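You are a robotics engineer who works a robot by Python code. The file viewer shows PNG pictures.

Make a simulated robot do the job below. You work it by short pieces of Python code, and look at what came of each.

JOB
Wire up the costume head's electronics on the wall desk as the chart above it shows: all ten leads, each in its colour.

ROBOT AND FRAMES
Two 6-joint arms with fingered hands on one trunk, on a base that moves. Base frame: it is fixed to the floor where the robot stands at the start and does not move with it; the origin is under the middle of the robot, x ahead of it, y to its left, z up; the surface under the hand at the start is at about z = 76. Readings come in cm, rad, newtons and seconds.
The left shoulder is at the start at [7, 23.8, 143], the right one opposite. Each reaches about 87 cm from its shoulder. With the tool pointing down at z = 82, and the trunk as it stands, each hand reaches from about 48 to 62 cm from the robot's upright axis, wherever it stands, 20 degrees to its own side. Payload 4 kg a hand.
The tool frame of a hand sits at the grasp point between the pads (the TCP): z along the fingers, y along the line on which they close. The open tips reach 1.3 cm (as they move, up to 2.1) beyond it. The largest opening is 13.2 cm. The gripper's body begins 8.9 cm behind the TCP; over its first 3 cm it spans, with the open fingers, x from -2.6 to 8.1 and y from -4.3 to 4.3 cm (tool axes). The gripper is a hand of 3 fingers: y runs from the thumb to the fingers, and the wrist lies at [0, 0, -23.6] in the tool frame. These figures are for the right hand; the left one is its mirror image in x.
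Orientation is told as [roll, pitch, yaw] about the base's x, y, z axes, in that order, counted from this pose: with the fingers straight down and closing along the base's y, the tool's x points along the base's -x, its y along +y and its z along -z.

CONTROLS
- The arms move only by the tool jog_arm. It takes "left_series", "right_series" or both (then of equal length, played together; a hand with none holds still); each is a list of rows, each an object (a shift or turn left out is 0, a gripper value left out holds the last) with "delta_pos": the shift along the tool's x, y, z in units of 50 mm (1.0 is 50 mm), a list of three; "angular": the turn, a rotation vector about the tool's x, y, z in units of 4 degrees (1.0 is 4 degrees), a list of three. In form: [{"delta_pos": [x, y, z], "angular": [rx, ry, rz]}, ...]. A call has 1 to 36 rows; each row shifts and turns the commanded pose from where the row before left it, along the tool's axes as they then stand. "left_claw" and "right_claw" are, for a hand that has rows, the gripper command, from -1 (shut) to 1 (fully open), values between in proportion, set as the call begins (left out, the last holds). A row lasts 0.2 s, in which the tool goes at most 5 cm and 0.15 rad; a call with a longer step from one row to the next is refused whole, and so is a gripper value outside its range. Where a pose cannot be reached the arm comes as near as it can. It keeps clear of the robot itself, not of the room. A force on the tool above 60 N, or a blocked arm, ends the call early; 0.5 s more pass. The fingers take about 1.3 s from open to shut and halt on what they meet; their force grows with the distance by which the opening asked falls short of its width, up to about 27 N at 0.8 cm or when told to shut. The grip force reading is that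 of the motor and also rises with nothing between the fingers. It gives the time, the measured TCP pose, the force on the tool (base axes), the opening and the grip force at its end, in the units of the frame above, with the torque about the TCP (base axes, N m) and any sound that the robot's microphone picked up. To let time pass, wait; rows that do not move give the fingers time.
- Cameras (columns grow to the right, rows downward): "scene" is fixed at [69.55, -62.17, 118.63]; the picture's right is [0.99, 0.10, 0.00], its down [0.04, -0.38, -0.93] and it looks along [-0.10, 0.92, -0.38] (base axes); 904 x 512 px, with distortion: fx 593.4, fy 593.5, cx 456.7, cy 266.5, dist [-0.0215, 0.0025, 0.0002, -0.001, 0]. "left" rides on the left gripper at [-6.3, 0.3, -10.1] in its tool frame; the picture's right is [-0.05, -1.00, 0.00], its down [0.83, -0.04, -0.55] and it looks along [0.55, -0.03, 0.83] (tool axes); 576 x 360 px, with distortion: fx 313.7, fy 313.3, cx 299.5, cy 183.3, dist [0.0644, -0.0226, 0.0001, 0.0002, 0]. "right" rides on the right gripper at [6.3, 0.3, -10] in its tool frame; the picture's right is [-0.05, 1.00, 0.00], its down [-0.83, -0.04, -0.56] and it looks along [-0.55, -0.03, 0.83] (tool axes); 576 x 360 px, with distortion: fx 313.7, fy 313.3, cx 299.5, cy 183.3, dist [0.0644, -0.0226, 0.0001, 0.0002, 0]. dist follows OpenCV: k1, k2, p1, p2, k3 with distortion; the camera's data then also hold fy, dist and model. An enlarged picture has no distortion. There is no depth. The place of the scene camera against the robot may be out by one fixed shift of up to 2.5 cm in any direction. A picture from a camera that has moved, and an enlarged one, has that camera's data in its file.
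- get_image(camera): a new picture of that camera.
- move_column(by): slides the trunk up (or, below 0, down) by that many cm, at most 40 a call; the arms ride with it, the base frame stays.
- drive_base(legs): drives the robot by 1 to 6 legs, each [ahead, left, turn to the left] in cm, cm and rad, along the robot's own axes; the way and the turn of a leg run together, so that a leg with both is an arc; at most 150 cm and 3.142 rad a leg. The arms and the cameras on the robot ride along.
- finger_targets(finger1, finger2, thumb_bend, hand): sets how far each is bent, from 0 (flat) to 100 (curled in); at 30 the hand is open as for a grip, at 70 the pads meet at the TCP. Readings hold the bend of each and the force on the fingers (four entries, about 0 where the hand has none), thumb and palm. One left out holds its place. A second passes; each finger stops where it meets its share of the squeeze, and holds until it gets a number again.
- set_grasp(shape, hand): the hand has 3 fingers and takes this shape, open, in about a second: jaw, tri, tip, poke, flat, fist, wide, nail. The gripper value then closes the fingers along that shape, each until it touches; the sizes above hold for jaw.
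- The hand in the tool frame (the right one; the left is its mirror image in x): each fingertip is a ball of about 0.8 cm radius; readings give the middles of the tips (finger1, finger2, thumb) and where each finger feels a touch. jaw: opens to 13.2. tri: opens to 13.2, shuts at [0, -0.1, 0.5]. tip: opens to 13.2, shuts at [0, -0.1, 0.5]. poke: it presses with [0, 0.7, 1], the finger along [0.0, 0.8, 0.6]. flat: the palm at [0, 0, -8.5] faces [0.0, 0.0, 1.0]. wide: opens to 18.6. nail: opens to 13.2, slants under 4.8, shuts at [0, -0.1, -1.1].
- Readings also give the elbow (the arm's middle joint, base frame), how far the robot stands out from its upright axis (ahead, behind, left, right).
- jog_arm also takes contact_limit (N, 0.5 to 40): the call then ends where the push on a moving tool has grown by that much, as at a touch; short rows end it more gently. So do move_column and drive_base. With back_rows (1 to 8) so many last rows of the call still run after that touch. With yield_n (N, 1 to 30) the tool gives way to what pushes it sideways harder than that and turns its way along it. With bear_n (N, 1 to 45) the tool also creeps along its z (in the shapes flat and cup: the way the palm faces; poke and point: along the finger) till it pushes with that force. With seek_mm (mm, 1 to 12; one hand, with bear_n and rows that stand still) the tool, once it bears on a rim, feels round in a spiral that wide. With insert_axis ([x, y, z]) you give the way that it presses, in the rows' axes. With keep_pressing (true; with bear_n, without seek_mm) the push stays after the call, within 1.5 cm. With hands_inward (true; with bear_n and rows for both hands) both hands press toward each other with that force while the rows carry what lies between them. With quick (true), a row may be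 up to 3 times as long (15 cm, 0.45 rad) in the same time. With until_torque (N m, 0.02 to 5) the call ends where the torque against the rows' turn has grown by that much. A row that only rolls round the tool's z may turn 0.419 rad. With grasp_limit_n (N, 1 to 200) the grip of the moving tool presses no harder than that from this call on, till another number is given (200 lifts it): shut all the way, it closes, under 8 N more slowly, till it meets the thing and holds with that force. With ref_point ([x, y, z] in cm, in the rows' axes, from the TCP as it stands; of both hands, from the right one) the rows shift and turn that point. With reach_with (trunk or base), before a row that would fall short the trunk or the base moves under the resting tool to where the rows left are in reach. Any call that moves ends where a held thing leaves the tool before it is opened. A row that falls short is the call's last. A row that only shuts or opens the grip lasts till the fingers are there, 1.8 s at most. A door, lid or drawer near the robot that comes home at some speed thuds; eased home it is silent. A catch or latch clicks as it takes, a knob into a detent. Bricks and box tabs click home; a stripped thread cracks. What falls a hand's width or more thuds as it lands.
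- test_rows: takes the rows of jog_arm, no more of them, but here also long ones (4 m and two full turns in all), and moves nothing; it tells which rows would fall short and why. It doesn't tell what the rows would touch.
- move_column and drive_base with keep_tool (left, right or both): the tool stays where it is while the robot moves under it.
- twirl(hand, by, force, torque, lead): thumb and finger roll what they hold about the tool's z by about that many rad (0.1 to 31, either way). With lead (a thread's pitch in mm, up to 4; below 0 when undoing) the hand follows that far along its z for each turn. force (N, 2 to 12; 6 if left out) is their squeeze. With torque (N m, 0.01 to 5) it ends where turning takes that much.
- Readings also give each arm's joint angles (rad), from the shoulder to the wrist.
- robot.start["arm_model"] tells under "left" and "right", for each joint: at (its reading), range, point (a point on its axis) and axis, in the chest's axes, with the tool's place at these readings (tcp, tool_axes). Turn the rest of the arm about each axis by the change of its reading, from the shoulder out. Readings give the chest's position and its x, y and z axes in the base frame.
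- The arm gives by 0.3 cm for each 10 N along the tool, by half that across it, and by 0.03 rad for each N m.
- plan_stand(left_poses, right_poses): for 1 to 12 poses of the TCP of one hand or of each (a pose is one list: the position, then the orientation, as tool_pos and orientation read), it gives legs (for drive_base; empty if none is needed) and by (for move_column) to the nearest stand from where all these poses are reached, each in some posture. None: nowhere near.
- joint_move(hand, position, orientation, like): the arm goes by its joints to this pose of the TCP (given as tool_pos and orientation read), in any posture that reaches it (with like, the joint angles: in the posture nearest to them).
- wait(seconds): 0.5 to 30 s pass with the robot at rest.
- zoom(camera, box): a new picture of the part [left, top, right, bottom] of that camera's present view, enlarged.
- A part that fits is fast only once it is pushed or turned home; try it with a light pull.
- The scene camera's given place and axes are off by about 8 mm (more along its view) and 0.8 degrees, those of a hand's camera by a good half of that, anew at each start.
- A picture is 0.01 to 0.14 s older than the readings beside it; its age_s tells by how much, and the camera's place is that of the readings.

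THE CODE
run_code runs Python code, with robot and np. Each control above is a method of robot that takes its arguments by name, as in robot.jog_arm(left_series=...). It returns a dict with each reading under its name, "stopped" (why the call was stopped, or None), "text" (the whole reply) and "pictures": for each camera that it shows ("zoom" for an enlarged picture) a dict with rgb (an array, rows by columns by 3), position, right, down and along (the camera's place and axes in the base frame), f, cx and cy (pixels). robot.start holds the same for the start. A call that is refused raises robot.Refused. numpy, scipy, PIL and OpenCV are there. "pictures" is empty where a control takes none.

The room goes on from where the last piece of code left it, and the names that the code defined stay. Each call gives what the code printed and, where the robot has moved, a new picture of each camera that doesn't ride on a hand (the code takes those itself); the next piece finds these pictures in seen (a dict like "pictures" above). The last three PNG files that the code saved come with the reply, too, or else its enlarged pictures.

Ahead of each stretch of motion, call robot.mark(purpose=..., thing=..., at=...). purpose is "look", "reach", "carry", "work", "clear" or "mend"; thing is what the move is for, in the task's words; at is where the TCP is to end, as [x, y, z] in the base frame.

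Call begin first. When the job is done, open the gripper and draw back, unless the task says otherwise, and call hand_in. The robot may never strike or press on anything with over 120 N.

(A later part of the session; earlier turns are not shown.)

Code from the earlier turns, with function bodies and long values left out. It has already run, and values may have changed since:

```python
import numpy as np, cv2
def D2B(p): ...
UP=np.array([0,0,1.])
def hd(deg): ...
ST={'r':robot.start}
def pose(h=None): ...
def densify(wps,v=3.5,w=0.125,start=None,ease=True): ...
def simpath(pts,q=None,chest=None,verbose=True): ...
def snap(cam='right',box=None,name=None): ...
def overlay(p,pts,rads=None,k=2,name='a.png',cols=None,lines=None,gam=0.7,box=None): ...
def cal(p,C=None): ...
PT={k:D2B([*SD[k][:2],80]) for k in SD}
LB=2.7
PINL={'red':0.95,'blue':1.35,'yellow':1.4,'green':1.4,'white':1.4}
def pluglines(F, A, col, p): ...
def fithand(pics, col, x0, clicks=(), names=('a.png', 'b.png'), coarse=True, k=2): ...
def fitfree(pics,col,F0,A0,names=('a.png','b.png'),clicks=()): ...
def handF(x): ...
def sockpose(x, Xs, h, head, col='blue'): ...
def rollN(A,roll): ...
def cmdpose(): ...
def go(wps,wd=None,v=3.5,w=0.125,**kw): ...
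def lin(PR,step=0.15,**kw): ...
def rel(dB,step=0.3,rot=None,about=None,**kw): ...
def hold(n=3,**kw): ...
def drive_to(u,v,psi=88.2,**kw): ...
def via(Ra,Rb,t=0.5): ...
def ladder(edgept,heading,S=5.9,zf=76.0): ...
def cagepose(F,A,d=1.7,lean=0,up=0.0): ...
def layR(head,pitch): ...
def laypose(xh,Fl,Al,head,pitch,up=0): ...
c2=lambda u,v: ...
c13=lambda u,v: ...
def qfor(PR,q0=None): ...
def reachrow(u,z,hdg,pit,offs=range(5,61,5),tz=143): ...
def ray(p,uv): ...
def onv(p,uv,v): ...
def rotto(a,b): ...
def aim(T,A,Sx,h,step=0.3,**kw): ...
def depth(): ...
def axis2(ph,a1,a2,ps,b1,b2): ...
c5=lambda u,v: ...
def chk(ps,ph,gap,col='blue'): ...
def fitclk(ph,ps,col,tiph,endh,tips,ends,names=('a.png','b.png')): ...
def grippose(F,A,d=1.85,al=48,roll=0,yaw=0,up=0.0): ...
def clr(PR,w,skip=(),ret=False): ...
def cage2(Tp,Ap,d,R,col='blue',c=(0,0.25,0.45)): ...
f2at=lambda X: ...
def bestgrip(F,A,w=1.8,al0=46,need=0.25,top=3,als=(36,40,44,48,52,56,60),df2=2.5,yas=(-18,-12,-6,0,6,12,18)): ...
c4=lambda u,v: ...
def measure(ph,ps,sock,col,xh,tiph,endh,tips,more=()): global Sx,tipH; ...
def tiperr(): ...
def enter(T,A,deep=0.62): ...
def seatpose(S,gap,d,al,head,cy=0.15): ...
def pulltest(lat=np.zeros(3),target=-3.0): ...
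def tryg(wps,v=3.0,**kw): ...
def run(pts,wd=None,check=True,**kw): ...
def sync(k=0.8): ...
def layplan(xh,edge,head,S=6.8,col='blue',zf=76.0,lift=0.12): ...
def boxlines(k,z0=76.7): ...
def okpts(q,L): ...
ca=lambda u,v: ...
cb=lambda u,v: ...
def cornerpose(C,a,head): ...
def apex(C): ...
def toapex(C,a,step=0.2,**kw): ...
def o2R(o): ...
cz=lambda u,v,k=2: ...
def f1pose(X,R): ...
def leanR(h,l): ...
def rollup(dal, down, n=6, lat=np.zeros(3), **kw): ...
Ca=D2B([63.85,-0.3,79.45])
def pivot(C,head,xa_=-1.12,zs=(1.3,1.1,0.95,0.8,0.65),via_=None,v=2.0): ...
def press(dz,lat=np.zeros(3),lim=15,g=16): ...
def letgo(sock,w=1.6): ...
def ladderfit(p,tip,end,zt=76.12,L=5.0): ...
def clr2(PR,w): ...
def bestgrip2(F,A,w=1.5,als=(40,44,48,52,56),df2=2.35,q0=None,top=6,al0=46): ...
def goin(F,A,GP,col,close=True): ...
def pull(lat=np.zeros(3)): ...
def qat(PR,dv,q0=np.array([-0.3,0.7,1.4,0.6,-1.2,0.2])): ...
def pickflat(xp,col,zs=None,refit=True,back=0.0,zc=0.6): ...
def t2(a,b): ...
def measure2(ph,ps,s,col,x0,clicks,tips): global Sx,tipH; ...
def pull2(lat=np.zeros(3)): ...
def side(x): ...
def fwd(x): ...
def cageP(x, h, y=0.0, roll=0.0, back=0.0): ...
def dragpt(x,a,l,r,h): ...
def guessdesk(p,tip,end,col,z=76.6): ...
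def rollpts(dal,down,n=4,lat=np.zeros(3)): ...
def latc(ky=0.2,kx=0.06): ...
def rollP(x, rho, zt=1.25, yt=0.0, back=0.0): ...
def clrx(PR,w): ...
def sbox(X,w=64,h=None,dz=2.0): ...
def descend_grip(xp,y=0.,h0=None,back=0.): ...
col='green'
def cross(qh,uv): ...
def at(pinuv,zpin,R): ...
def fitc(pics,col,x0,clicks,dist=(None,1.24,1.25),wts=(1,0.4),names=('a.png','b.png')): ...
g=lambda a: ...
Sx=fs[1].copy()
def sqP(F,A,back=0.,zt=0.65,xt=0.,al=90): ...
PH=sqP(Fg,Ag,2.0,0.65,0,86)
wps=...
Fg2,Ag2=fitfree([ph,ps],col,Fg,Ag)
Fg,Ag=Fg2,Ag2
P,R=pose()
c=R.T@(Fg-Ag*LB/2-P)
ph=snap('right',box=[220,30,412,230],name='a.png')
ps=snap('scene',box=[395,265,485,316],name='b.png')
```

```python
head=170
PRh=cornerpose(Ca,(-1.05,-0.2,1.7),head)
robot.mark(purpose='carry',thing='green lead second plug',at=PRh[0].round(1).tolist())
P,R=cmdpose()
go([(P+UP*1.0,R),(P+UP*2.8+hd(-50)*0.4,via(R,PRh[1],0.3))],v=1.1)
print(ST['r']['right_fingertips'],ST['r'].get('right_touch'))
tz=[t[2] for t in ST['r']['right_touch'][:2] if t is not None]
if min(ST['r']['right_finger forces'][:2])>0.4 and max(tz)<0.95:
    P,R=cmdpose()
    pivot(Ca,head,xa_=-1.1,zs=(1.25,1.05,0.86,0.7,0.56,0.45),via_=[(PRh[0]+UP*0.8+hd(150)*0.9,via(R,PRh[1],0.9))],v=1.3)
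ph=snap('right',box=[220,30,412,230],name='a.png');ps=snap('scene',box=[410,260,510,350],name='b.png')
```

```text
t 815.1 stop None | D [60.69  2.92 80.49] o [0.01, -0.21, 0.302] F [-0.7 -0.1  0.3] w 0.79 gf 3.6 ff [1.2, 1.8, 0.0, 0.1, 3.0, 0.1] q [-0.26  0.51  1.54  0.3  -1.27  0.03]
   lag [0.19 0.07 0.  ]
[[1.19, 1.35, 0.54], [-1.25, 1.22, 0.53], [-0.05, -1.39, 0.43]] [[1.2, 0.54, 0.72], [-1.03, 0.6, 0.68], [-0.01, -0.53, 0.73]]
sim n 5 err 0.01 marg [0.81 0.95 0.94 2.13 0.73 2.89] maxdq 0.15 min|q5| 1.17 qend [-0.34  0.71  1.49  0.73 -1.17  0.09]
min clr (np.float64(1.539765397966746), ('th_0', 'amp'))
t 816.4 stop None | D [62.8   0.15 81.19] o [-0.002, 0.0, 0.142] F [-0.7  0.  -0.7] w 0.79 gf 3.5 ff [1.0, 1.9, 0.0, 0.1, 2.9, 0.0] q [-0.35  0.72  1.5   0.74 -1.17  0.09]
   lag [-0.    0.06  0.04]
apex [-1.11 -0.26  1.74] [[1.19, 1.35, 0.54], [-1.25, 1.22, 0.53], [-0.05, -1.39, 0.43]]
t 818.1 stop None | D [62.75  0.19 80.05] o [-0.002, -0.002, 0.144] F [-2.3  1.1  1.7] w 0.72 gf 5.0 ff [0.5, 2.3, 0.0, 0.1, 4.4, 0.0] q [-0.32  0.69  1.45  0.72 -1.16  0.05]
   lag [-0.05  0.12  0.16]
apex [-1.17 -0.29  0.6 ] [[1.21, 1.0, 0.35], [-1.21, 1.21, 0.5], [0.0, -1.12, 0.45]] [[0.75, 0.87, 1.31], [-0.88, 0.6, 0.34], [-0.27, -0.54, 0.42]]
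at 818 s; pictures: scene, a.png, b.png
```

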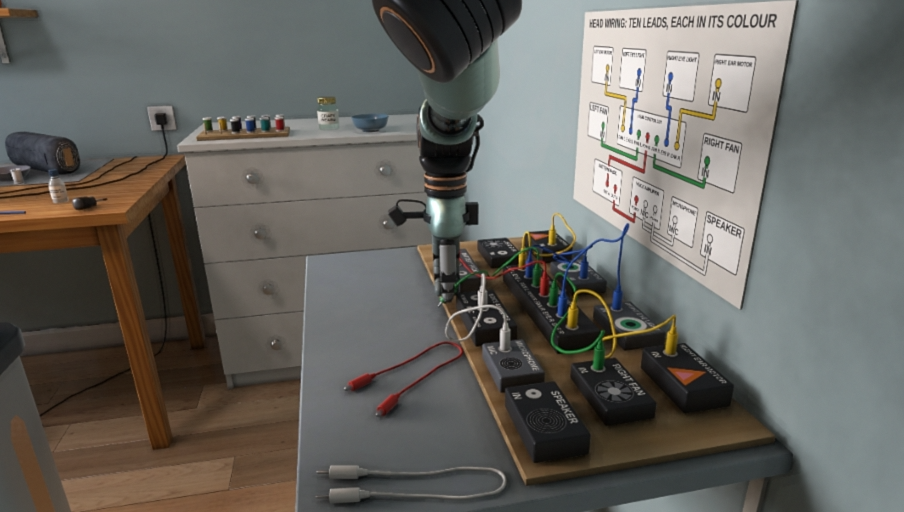

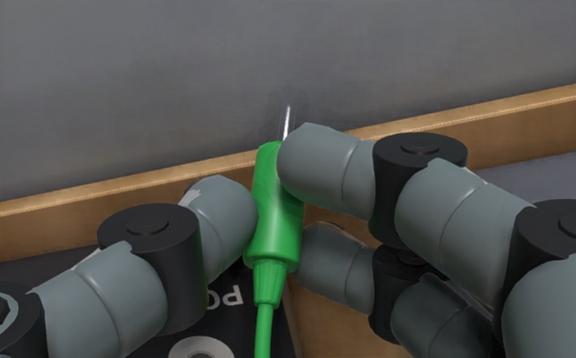

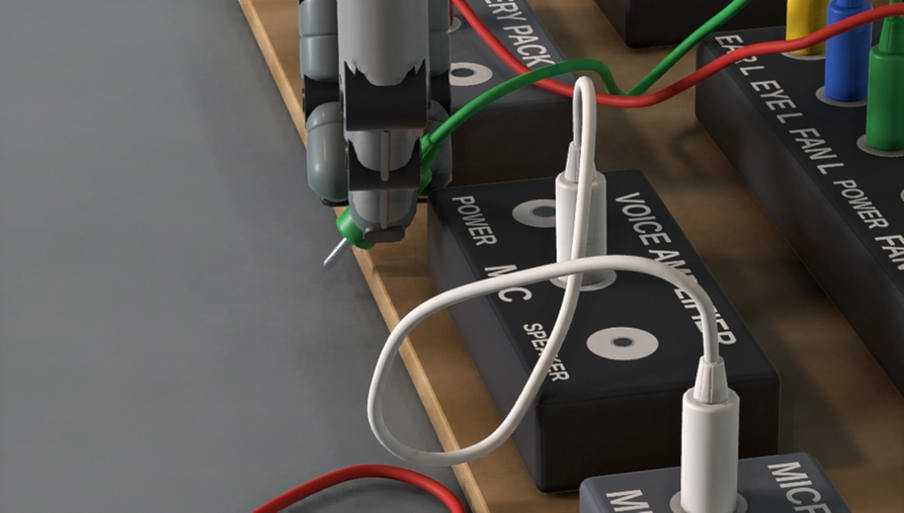

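```python
xh=fithand([ph,ps],col,np.array([0,0.1,0.8,38,8.]),clicks=[(0,'tip',(289,104)),(1,'tip',(325,264)),(0,'end',(266,305)),(1,'end',(432,139))])
s='lfan'
for head in (-20,-10,0,10,20,30):
    for h in (2.4,0.1):
        PR=sockpose(xh,PT[s],h,head,col);print(head,h,qfor(PR)[1:],clr(PR,1.0,ret=True))
pc=snap('scene',box=[430,215,610,317],name='c.png')
```

```text
in hand [-0.05  0.17  0.85 36.51  8.71] score [np.float64(0.43), np.float64(0.16)] click 0.08
   tip s 0.47 dist 1.52 [ 0.98  0.76 -0.87]
   tip s -0.80 dist 1.38 [-0.69  1.16  0.29]
   tip s -0.48 dist 1.26 [ 0.33 -1.22 -0.01]
-20 2.4 (np.float64(0.0026511752317930127), np.float64(0.2989978251266829)) (np.float64(2.295969549987248), ('f1nail', 'lfan'))
-20 0.1 (np.float64(2.0789791109243647), np.float64(0.017704578221848344)) (np.float64(-0.004030450012763254), ('f1nail', 'lfan'))
-10 2.4 (np.float64(0.001708342552821264), np.float64(0.6630451028961772)) (np.float64(2.295969549987248), ('f1nail', 'lfan'))
-10 0.1 (np.float64(0.0020215749393204655), np.float64(0.41095903842797)) (np.float64(-0.004030450012763254), ('f1nail', 'lfan'))
0 2.4 (np.float64(0.00021842610683764528), np.float64(0.826517538863768)) (np.float64(2.295969549987248), ('f1nail', 'lfan'))
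0 0.1 (np.float64(0.0014968760258337818), np.float64(0.6799491161100427)) (np.float64(-0.004030450012763254), ('f1nail', 'lfan'))
10 2.4 (np.float64(0.009165327158619466), np.float64(0.8601409343549372)) (np.float64(2.295969549987248), ('f1nail', 'lfan'))
10 0.1 (np.float64(0.0002830086731069141), np.float64(0.8306824781574138)) (np.float64(-0.004030450012763254), ('f1nail', 'lfan'))
20 2.4 (np.float64(0.005681843603805185), np.float64(0.9005267666231032)) (np.float64(2.295969549987248), ('f1nail', 'lfan'))
20 0.1 (np.float64(0.00010022850963375859), np.float64(0.8673582861869134)) (np.float64(-0.004030450012763254), ('f1nail', 'lfan'))
30 2.4 (np.float64(0.005580832126013162), np.float64(0.9464448237310288)) (np.float64(2.295969549987248), ('f1nail', 'lfan'))
30 0.1 (np.float64(5.114498262517666e-05), np.float64(0.9089117105608082)) (np.float64(-0.004030450012763254), ('f1nail', 'lfan'))
at 818 s; pictures: a.png, b.png, c.png
```

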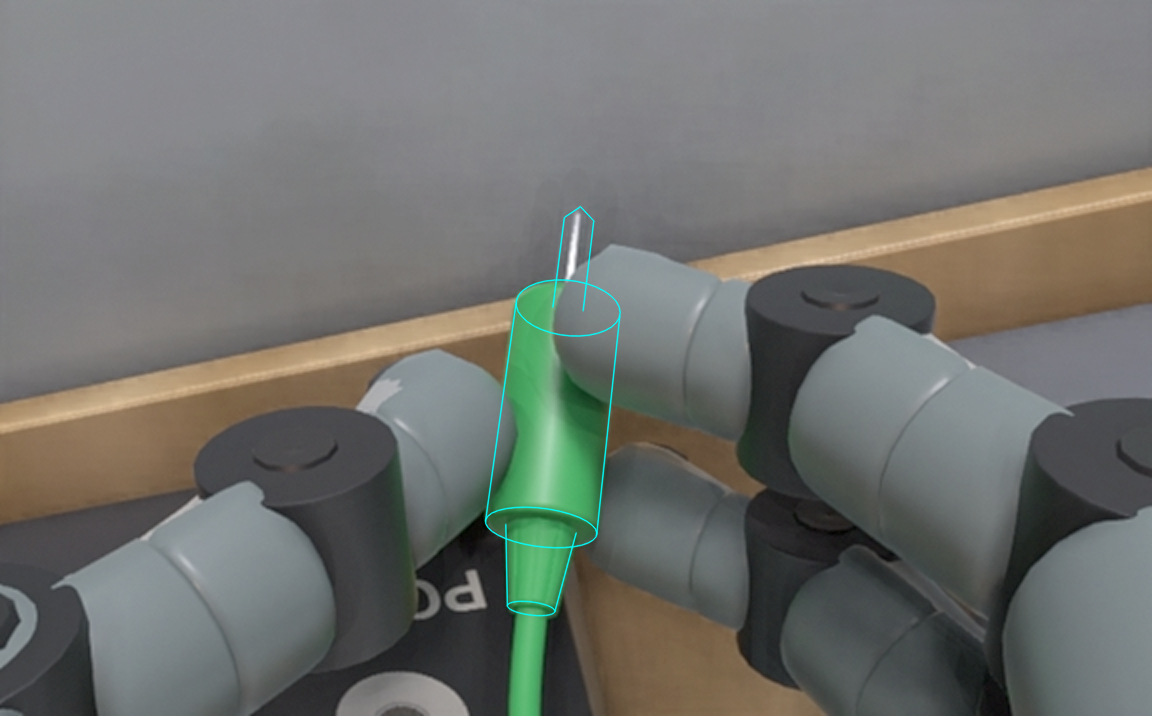

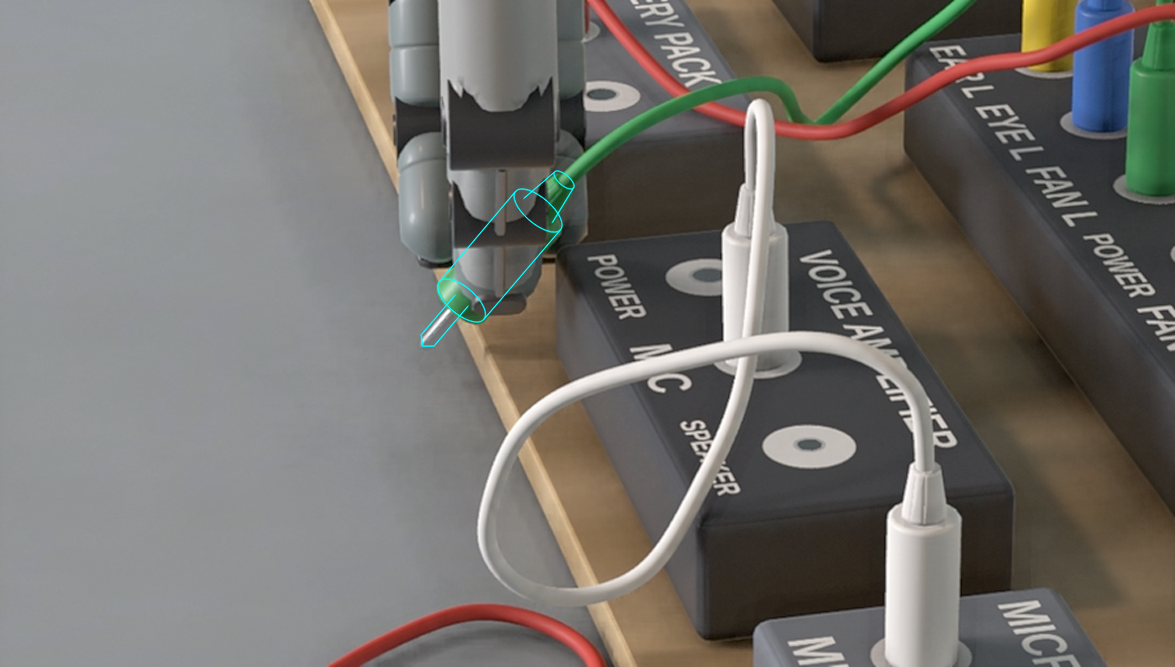

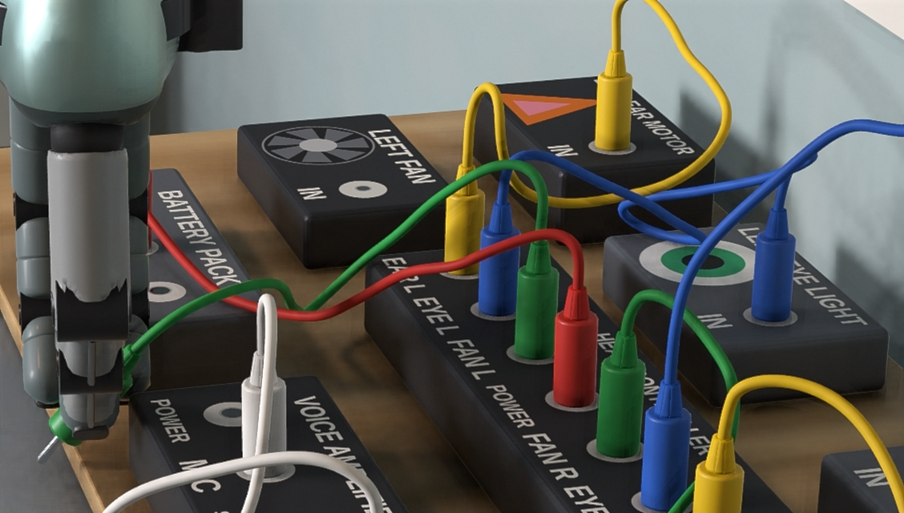

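```python
head=-3
PS=sockpose(xh,PT[s],2.4,head,col)
robot.mark(purpose='carry',thing='green lead second plug to left fan IN',at=PS[0].round(1).tolist())
P,R=cmdpose()
w1=(P+UP*1.6+R[:,0]*0.4,R);w2=(D2B([65,2,87.3]),via(R,PS[1],0.25));w3=(D2B([71,8.5,89.6]),via(R,PS[1],0.6));w4=(PS[0]+UP*3.2-hd(90)*0.8-hd(0)*0.4,via(R,PS[1],0.97))
tryg([w1,w2,w3,w4,PS],v=2.0)
print(ST['r']['right_fingertips'],ST['r'].get('right_touch'))
ph=snap('right',box=[220,30,412,230],name='a.png');sb=sbox(PT[s],80,dz=2.5);ps=snap('scene',box=sb,name='b.png')
```

```text
sim n 16 err 0.00 marg [0.79 0.82 0.8  2.14 0.53 2.74] maxdq 0.12 min|q5| 1.12 qend [ 0.32  0.42  0.83 -0.28 -1.12 -0.24]
min clr (np.float64(3.119246210333145), ('f1nail', 'lfan'))
t 821.8 stop None | D [75.59 15.29 83.38] o [-0.193, -0.629, 0.573] F [-0.2 -0.5 -0.7] w 0.56 gf 2.8 ff [0.0, 2.4, 0.0, 0.2, 2.4, 0.0] q [ 0.3   0.42  0.86 -0.27 -1.13 -0.24]
   lag [ 0.08 -0.09 -0.13]
[[1.23, 1.07, 0.42], [-1.21, 1.21, 0.5], [0.08, -1.23, 0.5]] [None, [-0.93, 0.68, 0.52], [-0.25, -0.6, 0.54]]
at 822 s; pictures: scene, a.png, b.png
```

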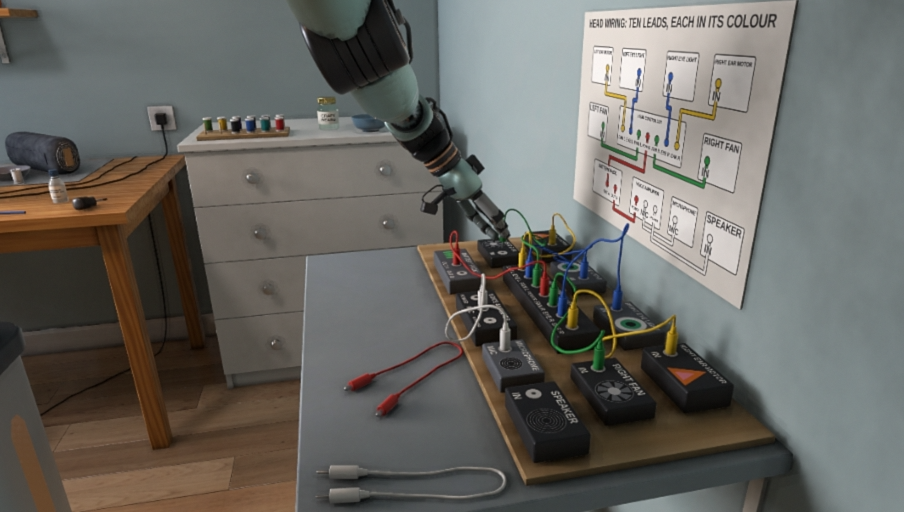

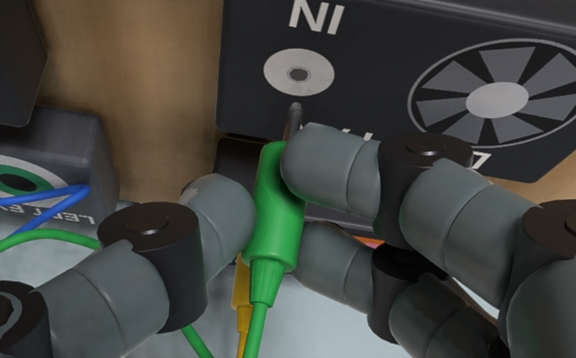

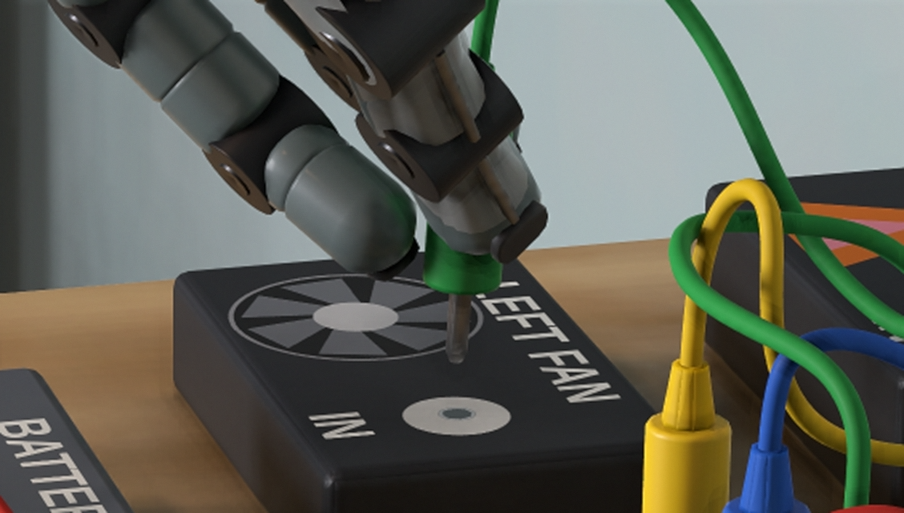

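```python
T,A,xh=measure(ph,ps,s,col,xh,(296,105),(262,305),(456,360))
overlay(cal(ps),[],lines=pluglines(T-A*PINL[col],A,col,cal(ps)),name='b.png',k=1.0,gam=0.55)
overlay(cal(ph),[],lines=pluglines(T-A*PINL[col],A,col,cal(ph)),name='a.png',k=2.0,gam=0.55)
```

```text
tip-socket [-0.01  0.04  0.92] [[298.3, 73.1], [456.1, 415.4]]
in hand [-0.11  0.25  0.91 37.73 11.25] score [np.float64(0.4), np.float64(0.16)] click 0.062
   tip s 0.59 dist 1.54 [ 0.99  0.71 -0.94]
   tip s -0.79 dist 1.29 [-0.63  1.11  0.2 ]
   tip s -0.49 dist 1.47 [ 0.49 -1.38 -0.03]
axis [-0.026  0.037 -0.999] sock-PT [ 0.09  0.11 -0.04]
at 822 s; pictures: b.png, a.png
```

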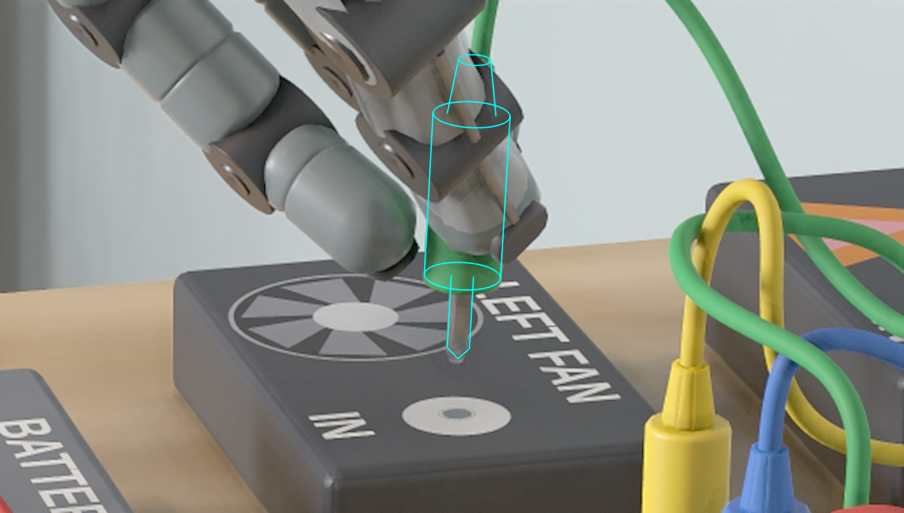

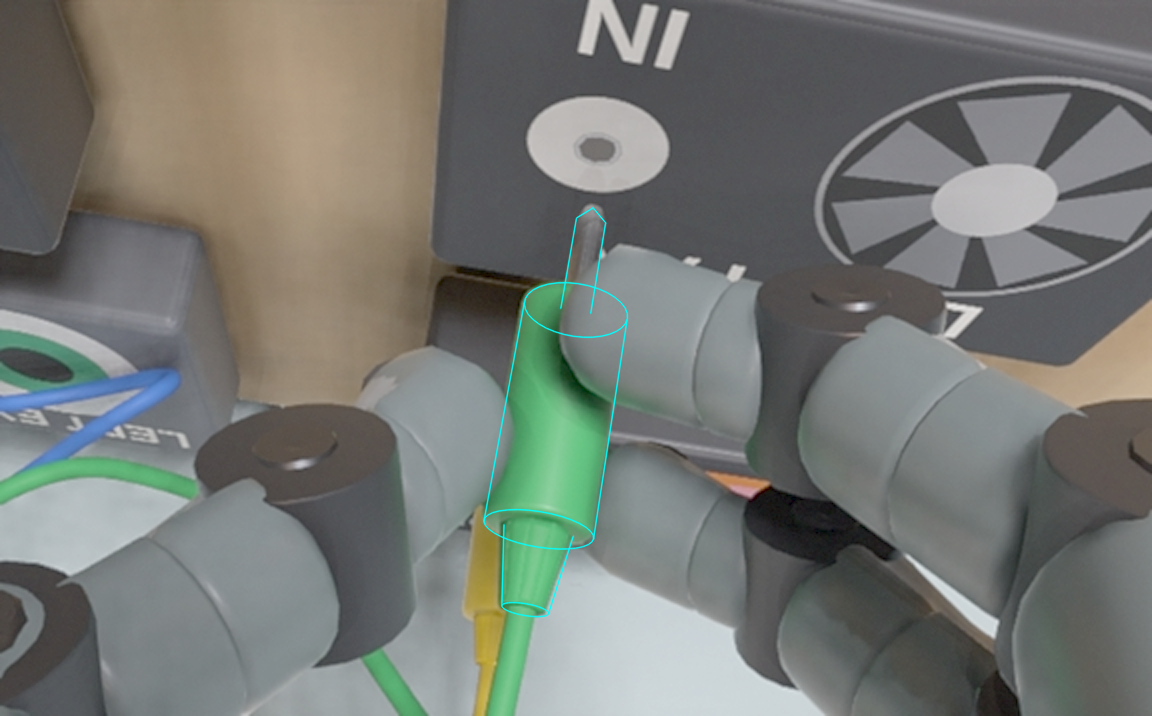

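```python
robot.mark(purpose='work',thing='green plug into left fan IN',at=(pose()[0]-UP*2.3).round(1).tolist())
d=enter(T,A)
ph=snap('right',box=[220,30,412,230]);ps=snap('scene',box=sb);chk(ps,ph,PINL[col]-d,col);print(ST['r']['right_fingertips'],ST['r'].get('right_touch'))
```

```text
t 822.9 stop None | D [75.39 15.38 83.05] o [-0.239, -0.643, 0.602] F [-0.1  0.1  0.2] w 0.66 gf 3.1 ff [0.1, 2.5, 0.0, 0.1, 2.3, 0.0] q [ 0.34  0.4   0.78 -0.34 -1.12 -0.23]
   lag [-0.09 -0.04  0.14]
   tip rel socket [-0.13  0.02  0.6 ]
t 824.6 stop None | D [75.51 15.35 82.07] o [-0.238, -0.645, 0.602] F [0.5 0.4 4.1] w 0.61 gf 4.8 ff [0.3, 3.2, 0.0, 0.0, 3.4, 0.1] q [ 0.38  0.39  0.68 -0.37 -1.06 -0.2 ]
   lag [-0.03 -0.03  0.3 ]
   tip rel socket [-0.01 -0.01 -0.38]
[[1.21, 1.03, 0.41], [-1.16, 1.09, 0.39], [-0.01, -1.11, 0.43]] [None, [-0.92, 0.6, 0.46], [-0.37, -0.51, 0.52]]
at 825 s; pictures: scene, z.png, a.png, b.png
```

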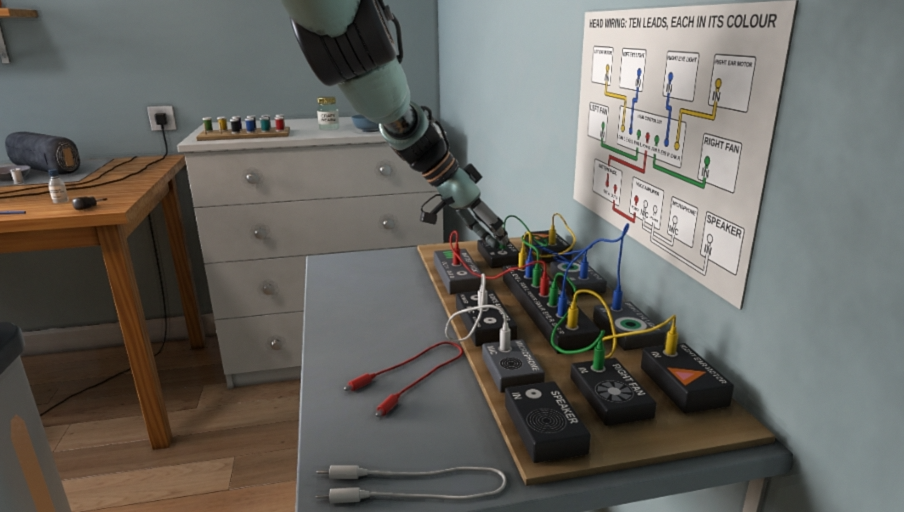

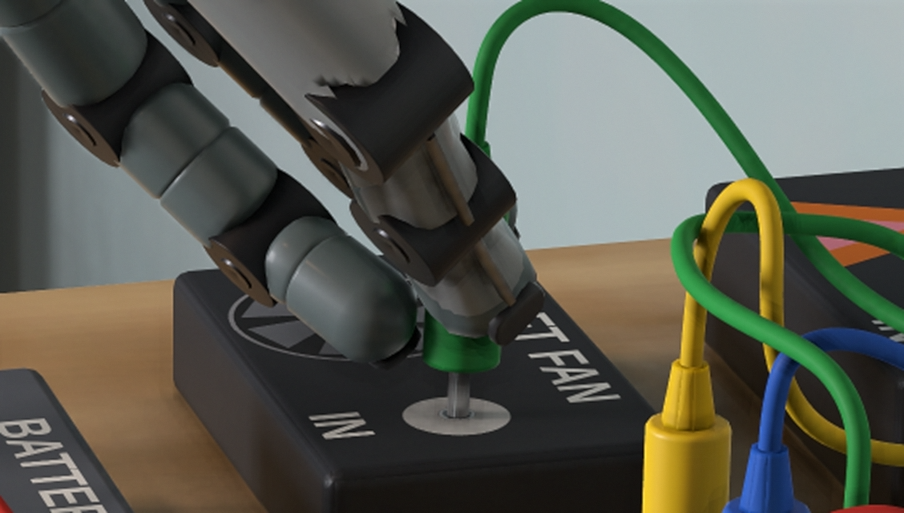

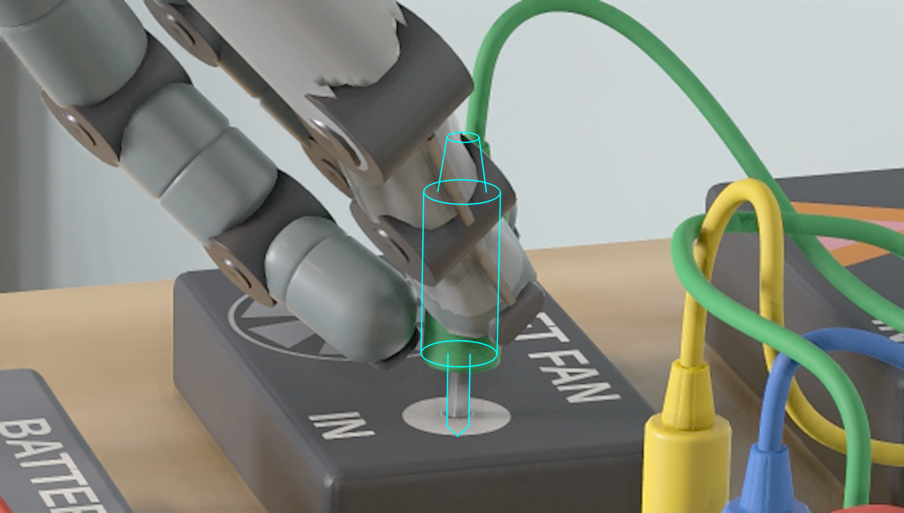

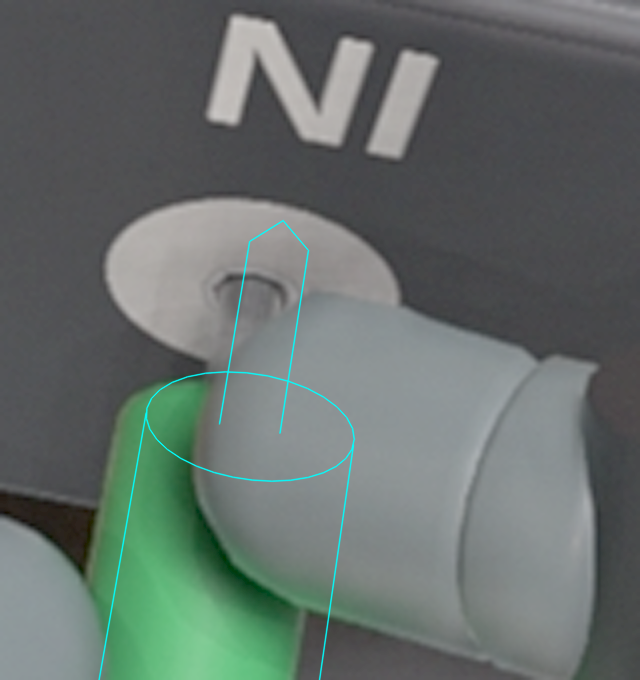

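```python
pts=rollpts(15,0.33,n=4,lat=-hd(0)*0.1+latc(0.05,0));print(qfor(pts[-1]),qfor((pts[-1][0]-UP*1.3,pts[-1][1])))
run(pts,wd=0,grasp_limit_n=8)
print(ST['r']['right_fingertips'],ST['r'].get('right_touch'))
ph=snap('right',box=[220,30,412,230]);ps=snap('scene',box=sb);chk(ps,ph,0.7,col)
```

```text
(array([ 0.41335066,  0.48253265,  0.65703473,  0.02538569, -1.06191711,
       -0.44795635]), np.float64(0.003168827245042867), np.float64(0.622124733364423)) (array([ 0.4709559 ,  0.4656234 ,  0.52667857, -0.00496133, -0.98278375,
       -0.44972911]), np.float64(0.0074950431987926835), np.float64(0.4917685713369586))
t 826.0 stop None | D [75.52 15.36 81.94] o [-0.136, -0.398, 0.553] F [1.3 0.  3. ] w 0.58 gf 7.8 ff [0.0, 5.9, 0.0, 0.1, 5.8, 0.1] q [ 0.39  0.49  0.7   0.04 -1.08 -0.45]
   lag [0.07 0.03 0.28]
[[1.2, 0.71, 0.3], [-1.16, 1.09, 0.39], [0.08, -1.02, 0.42]] [None, [-0.86, 0.59, 0.39], [-0.29, -0.31, 0.36]]
at 826 s; pictures: scene, z.png, a.png, b.png
```

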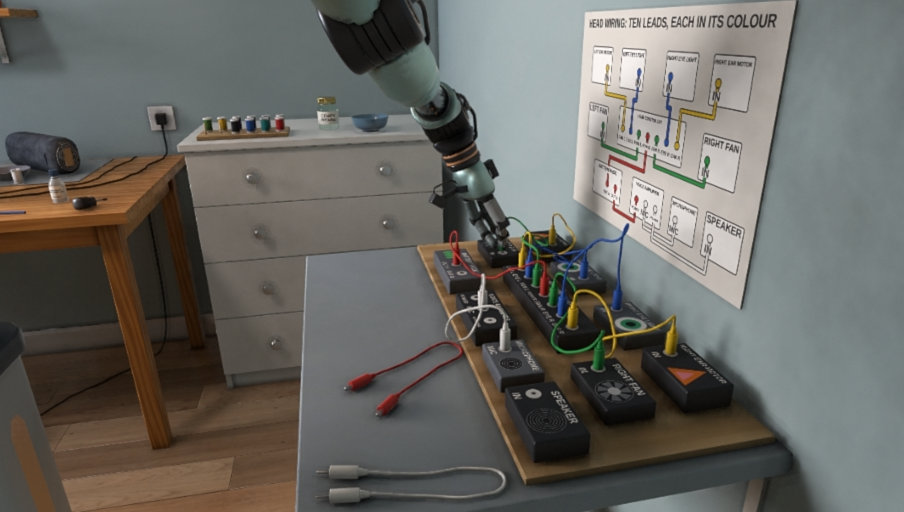

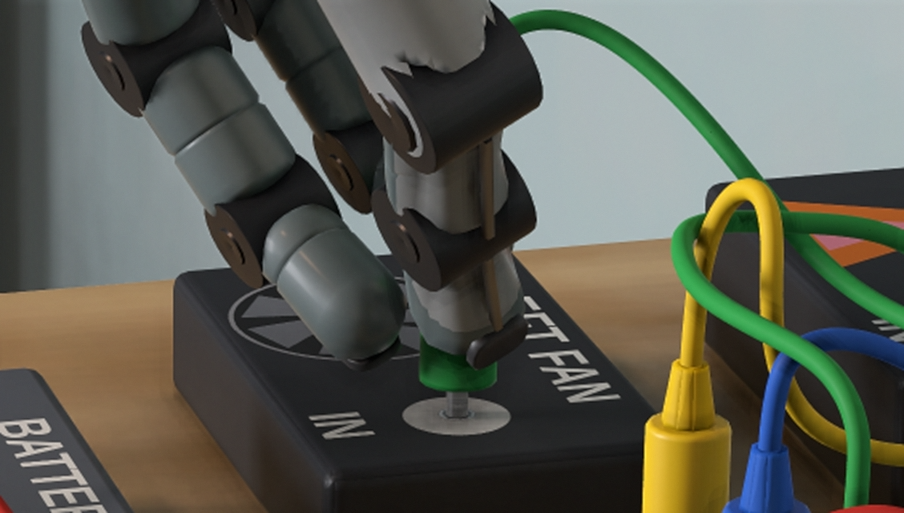

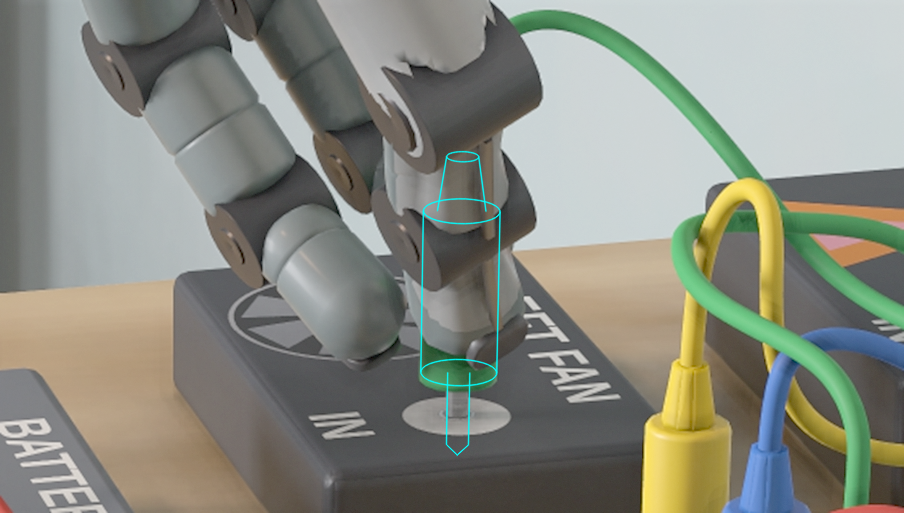

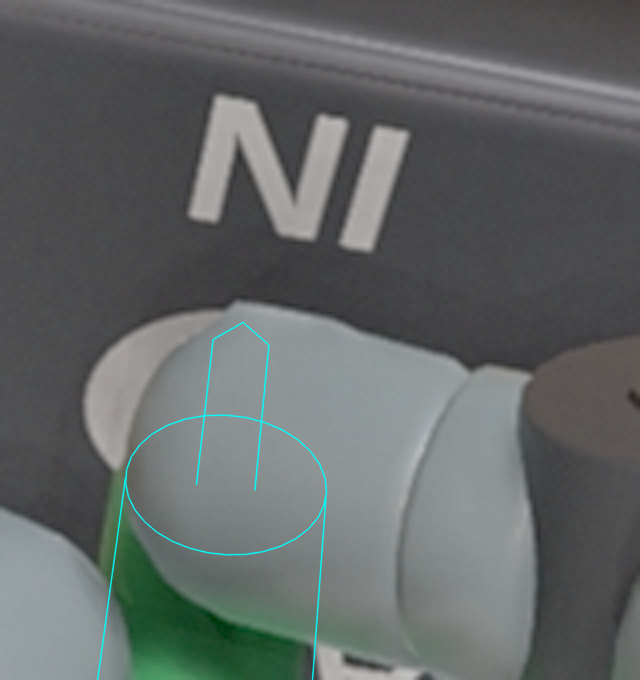

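```python
r=press(1.2,lat=latc(0.15,0),lim=16)
ph=snap('right',box=[220,30,412,230]);ps=snap('scene',box=sb);chk(ps,ph,0,col)
```

```text
t 828.4 stop None | D [75.53 15.23 80.97] o [-0.135, -0.406, 0.551] F [-1.3 -1.  12.4] w 0.46 gf 16.0 ff [0.0, 13.9, 0.0, 0.1, 16.5, 0.1] q [ 0.42  0.48  0.62  0.02 -1.03 -0.45]
   lag [0.06 0.05 0.51]
[[1.2, 0.08, 0.08], [-1.18, 1.17, 0.5], [-0.01, -0.7, 0.27]] [None, [-0.91, 0.76, 0.33], [-0.18, -0.26, 0.37]] [1.35747169 1.78747169 1.75747169]
at 828 s; pictures: scene, z.png, a.png, b.png
```

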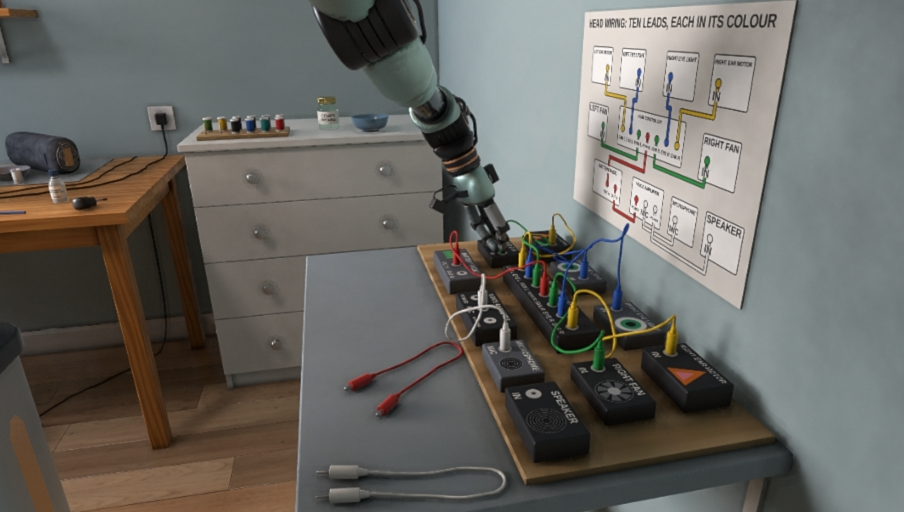

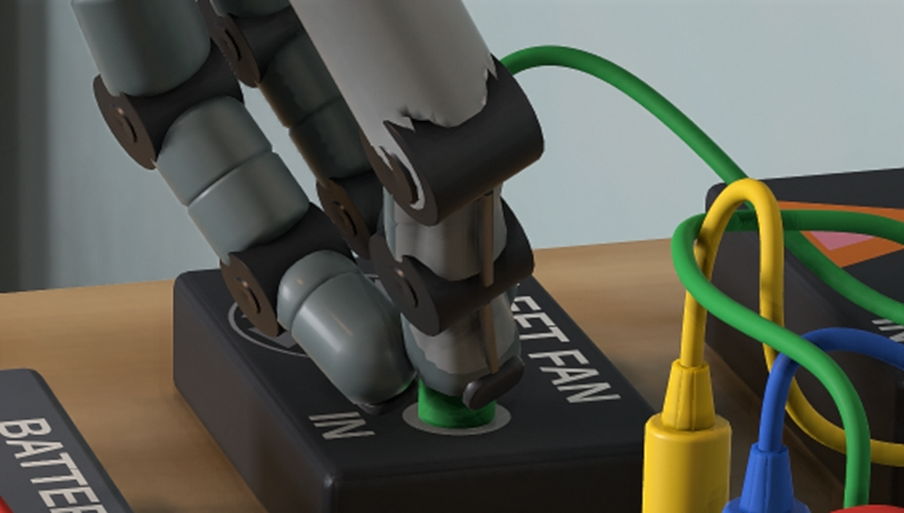

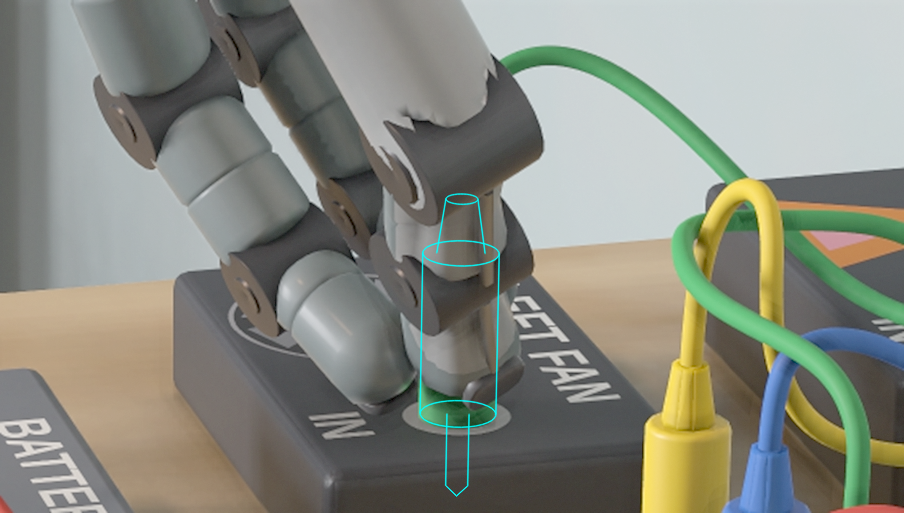

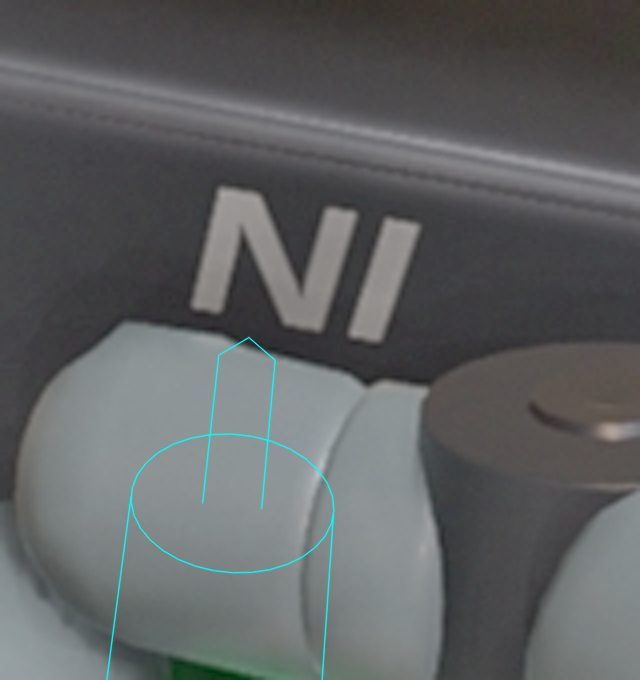

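```python
robot.mark(purpose='work',thing='green plug in left fan IN: light pull test',at=pose()[0].round(1).tolist())
fz=pull2(-latc(0.1,0));print(fz,ST['r']['right_fingertips'],ST['r'].get('right_touch'))
ps=snap('scene',box=sb);q=cal(ps);overlay(q,[],lines=pluglines(Sx,-UP,col,q),name='a.png',k=1.0,gam=0.55)
pg=snap('scene',box=[330,310,530,423],name='b.png')
```

```text
t 829.5 stop None | D [75.42 15.38 81.27] o [-0.135, -0.397, 0.554] F [-0.4  1.  -1.9] w 0.3 gf 3.9 ff [0.0, 5.0, 0.1, 0.0, 3.7, 0.1] q [ 0.4   0.48  0.67  0.03 -1.06 -0.45]
   lag [-0.04  0.09 -0.06]
t 830.2 stop None | D [75.45 15.34 81.32] o [-0.138, -0.395, 0.554] F [ 0.4  0.2 -2.8] w 0.42 gf 8.1 ff [0.0, 5.2, 0.1, 0.1, 4.8, 0.1] q [ 0.4   0.49  0.68  0.04 -1.07 -0.45]
   lag [-0.01  0.06 -0.09]
-2.8 [[1.22, 0.69, 0.26], [-1.24, 1.18, 0.58], [0.08, -1.03, 0.41]] [None, [-0.94, 0.71, 0.54], [-0.35, -0.29, 0.35]]
at 830 s; pictures: scene, z.png, a.png, b.png
```

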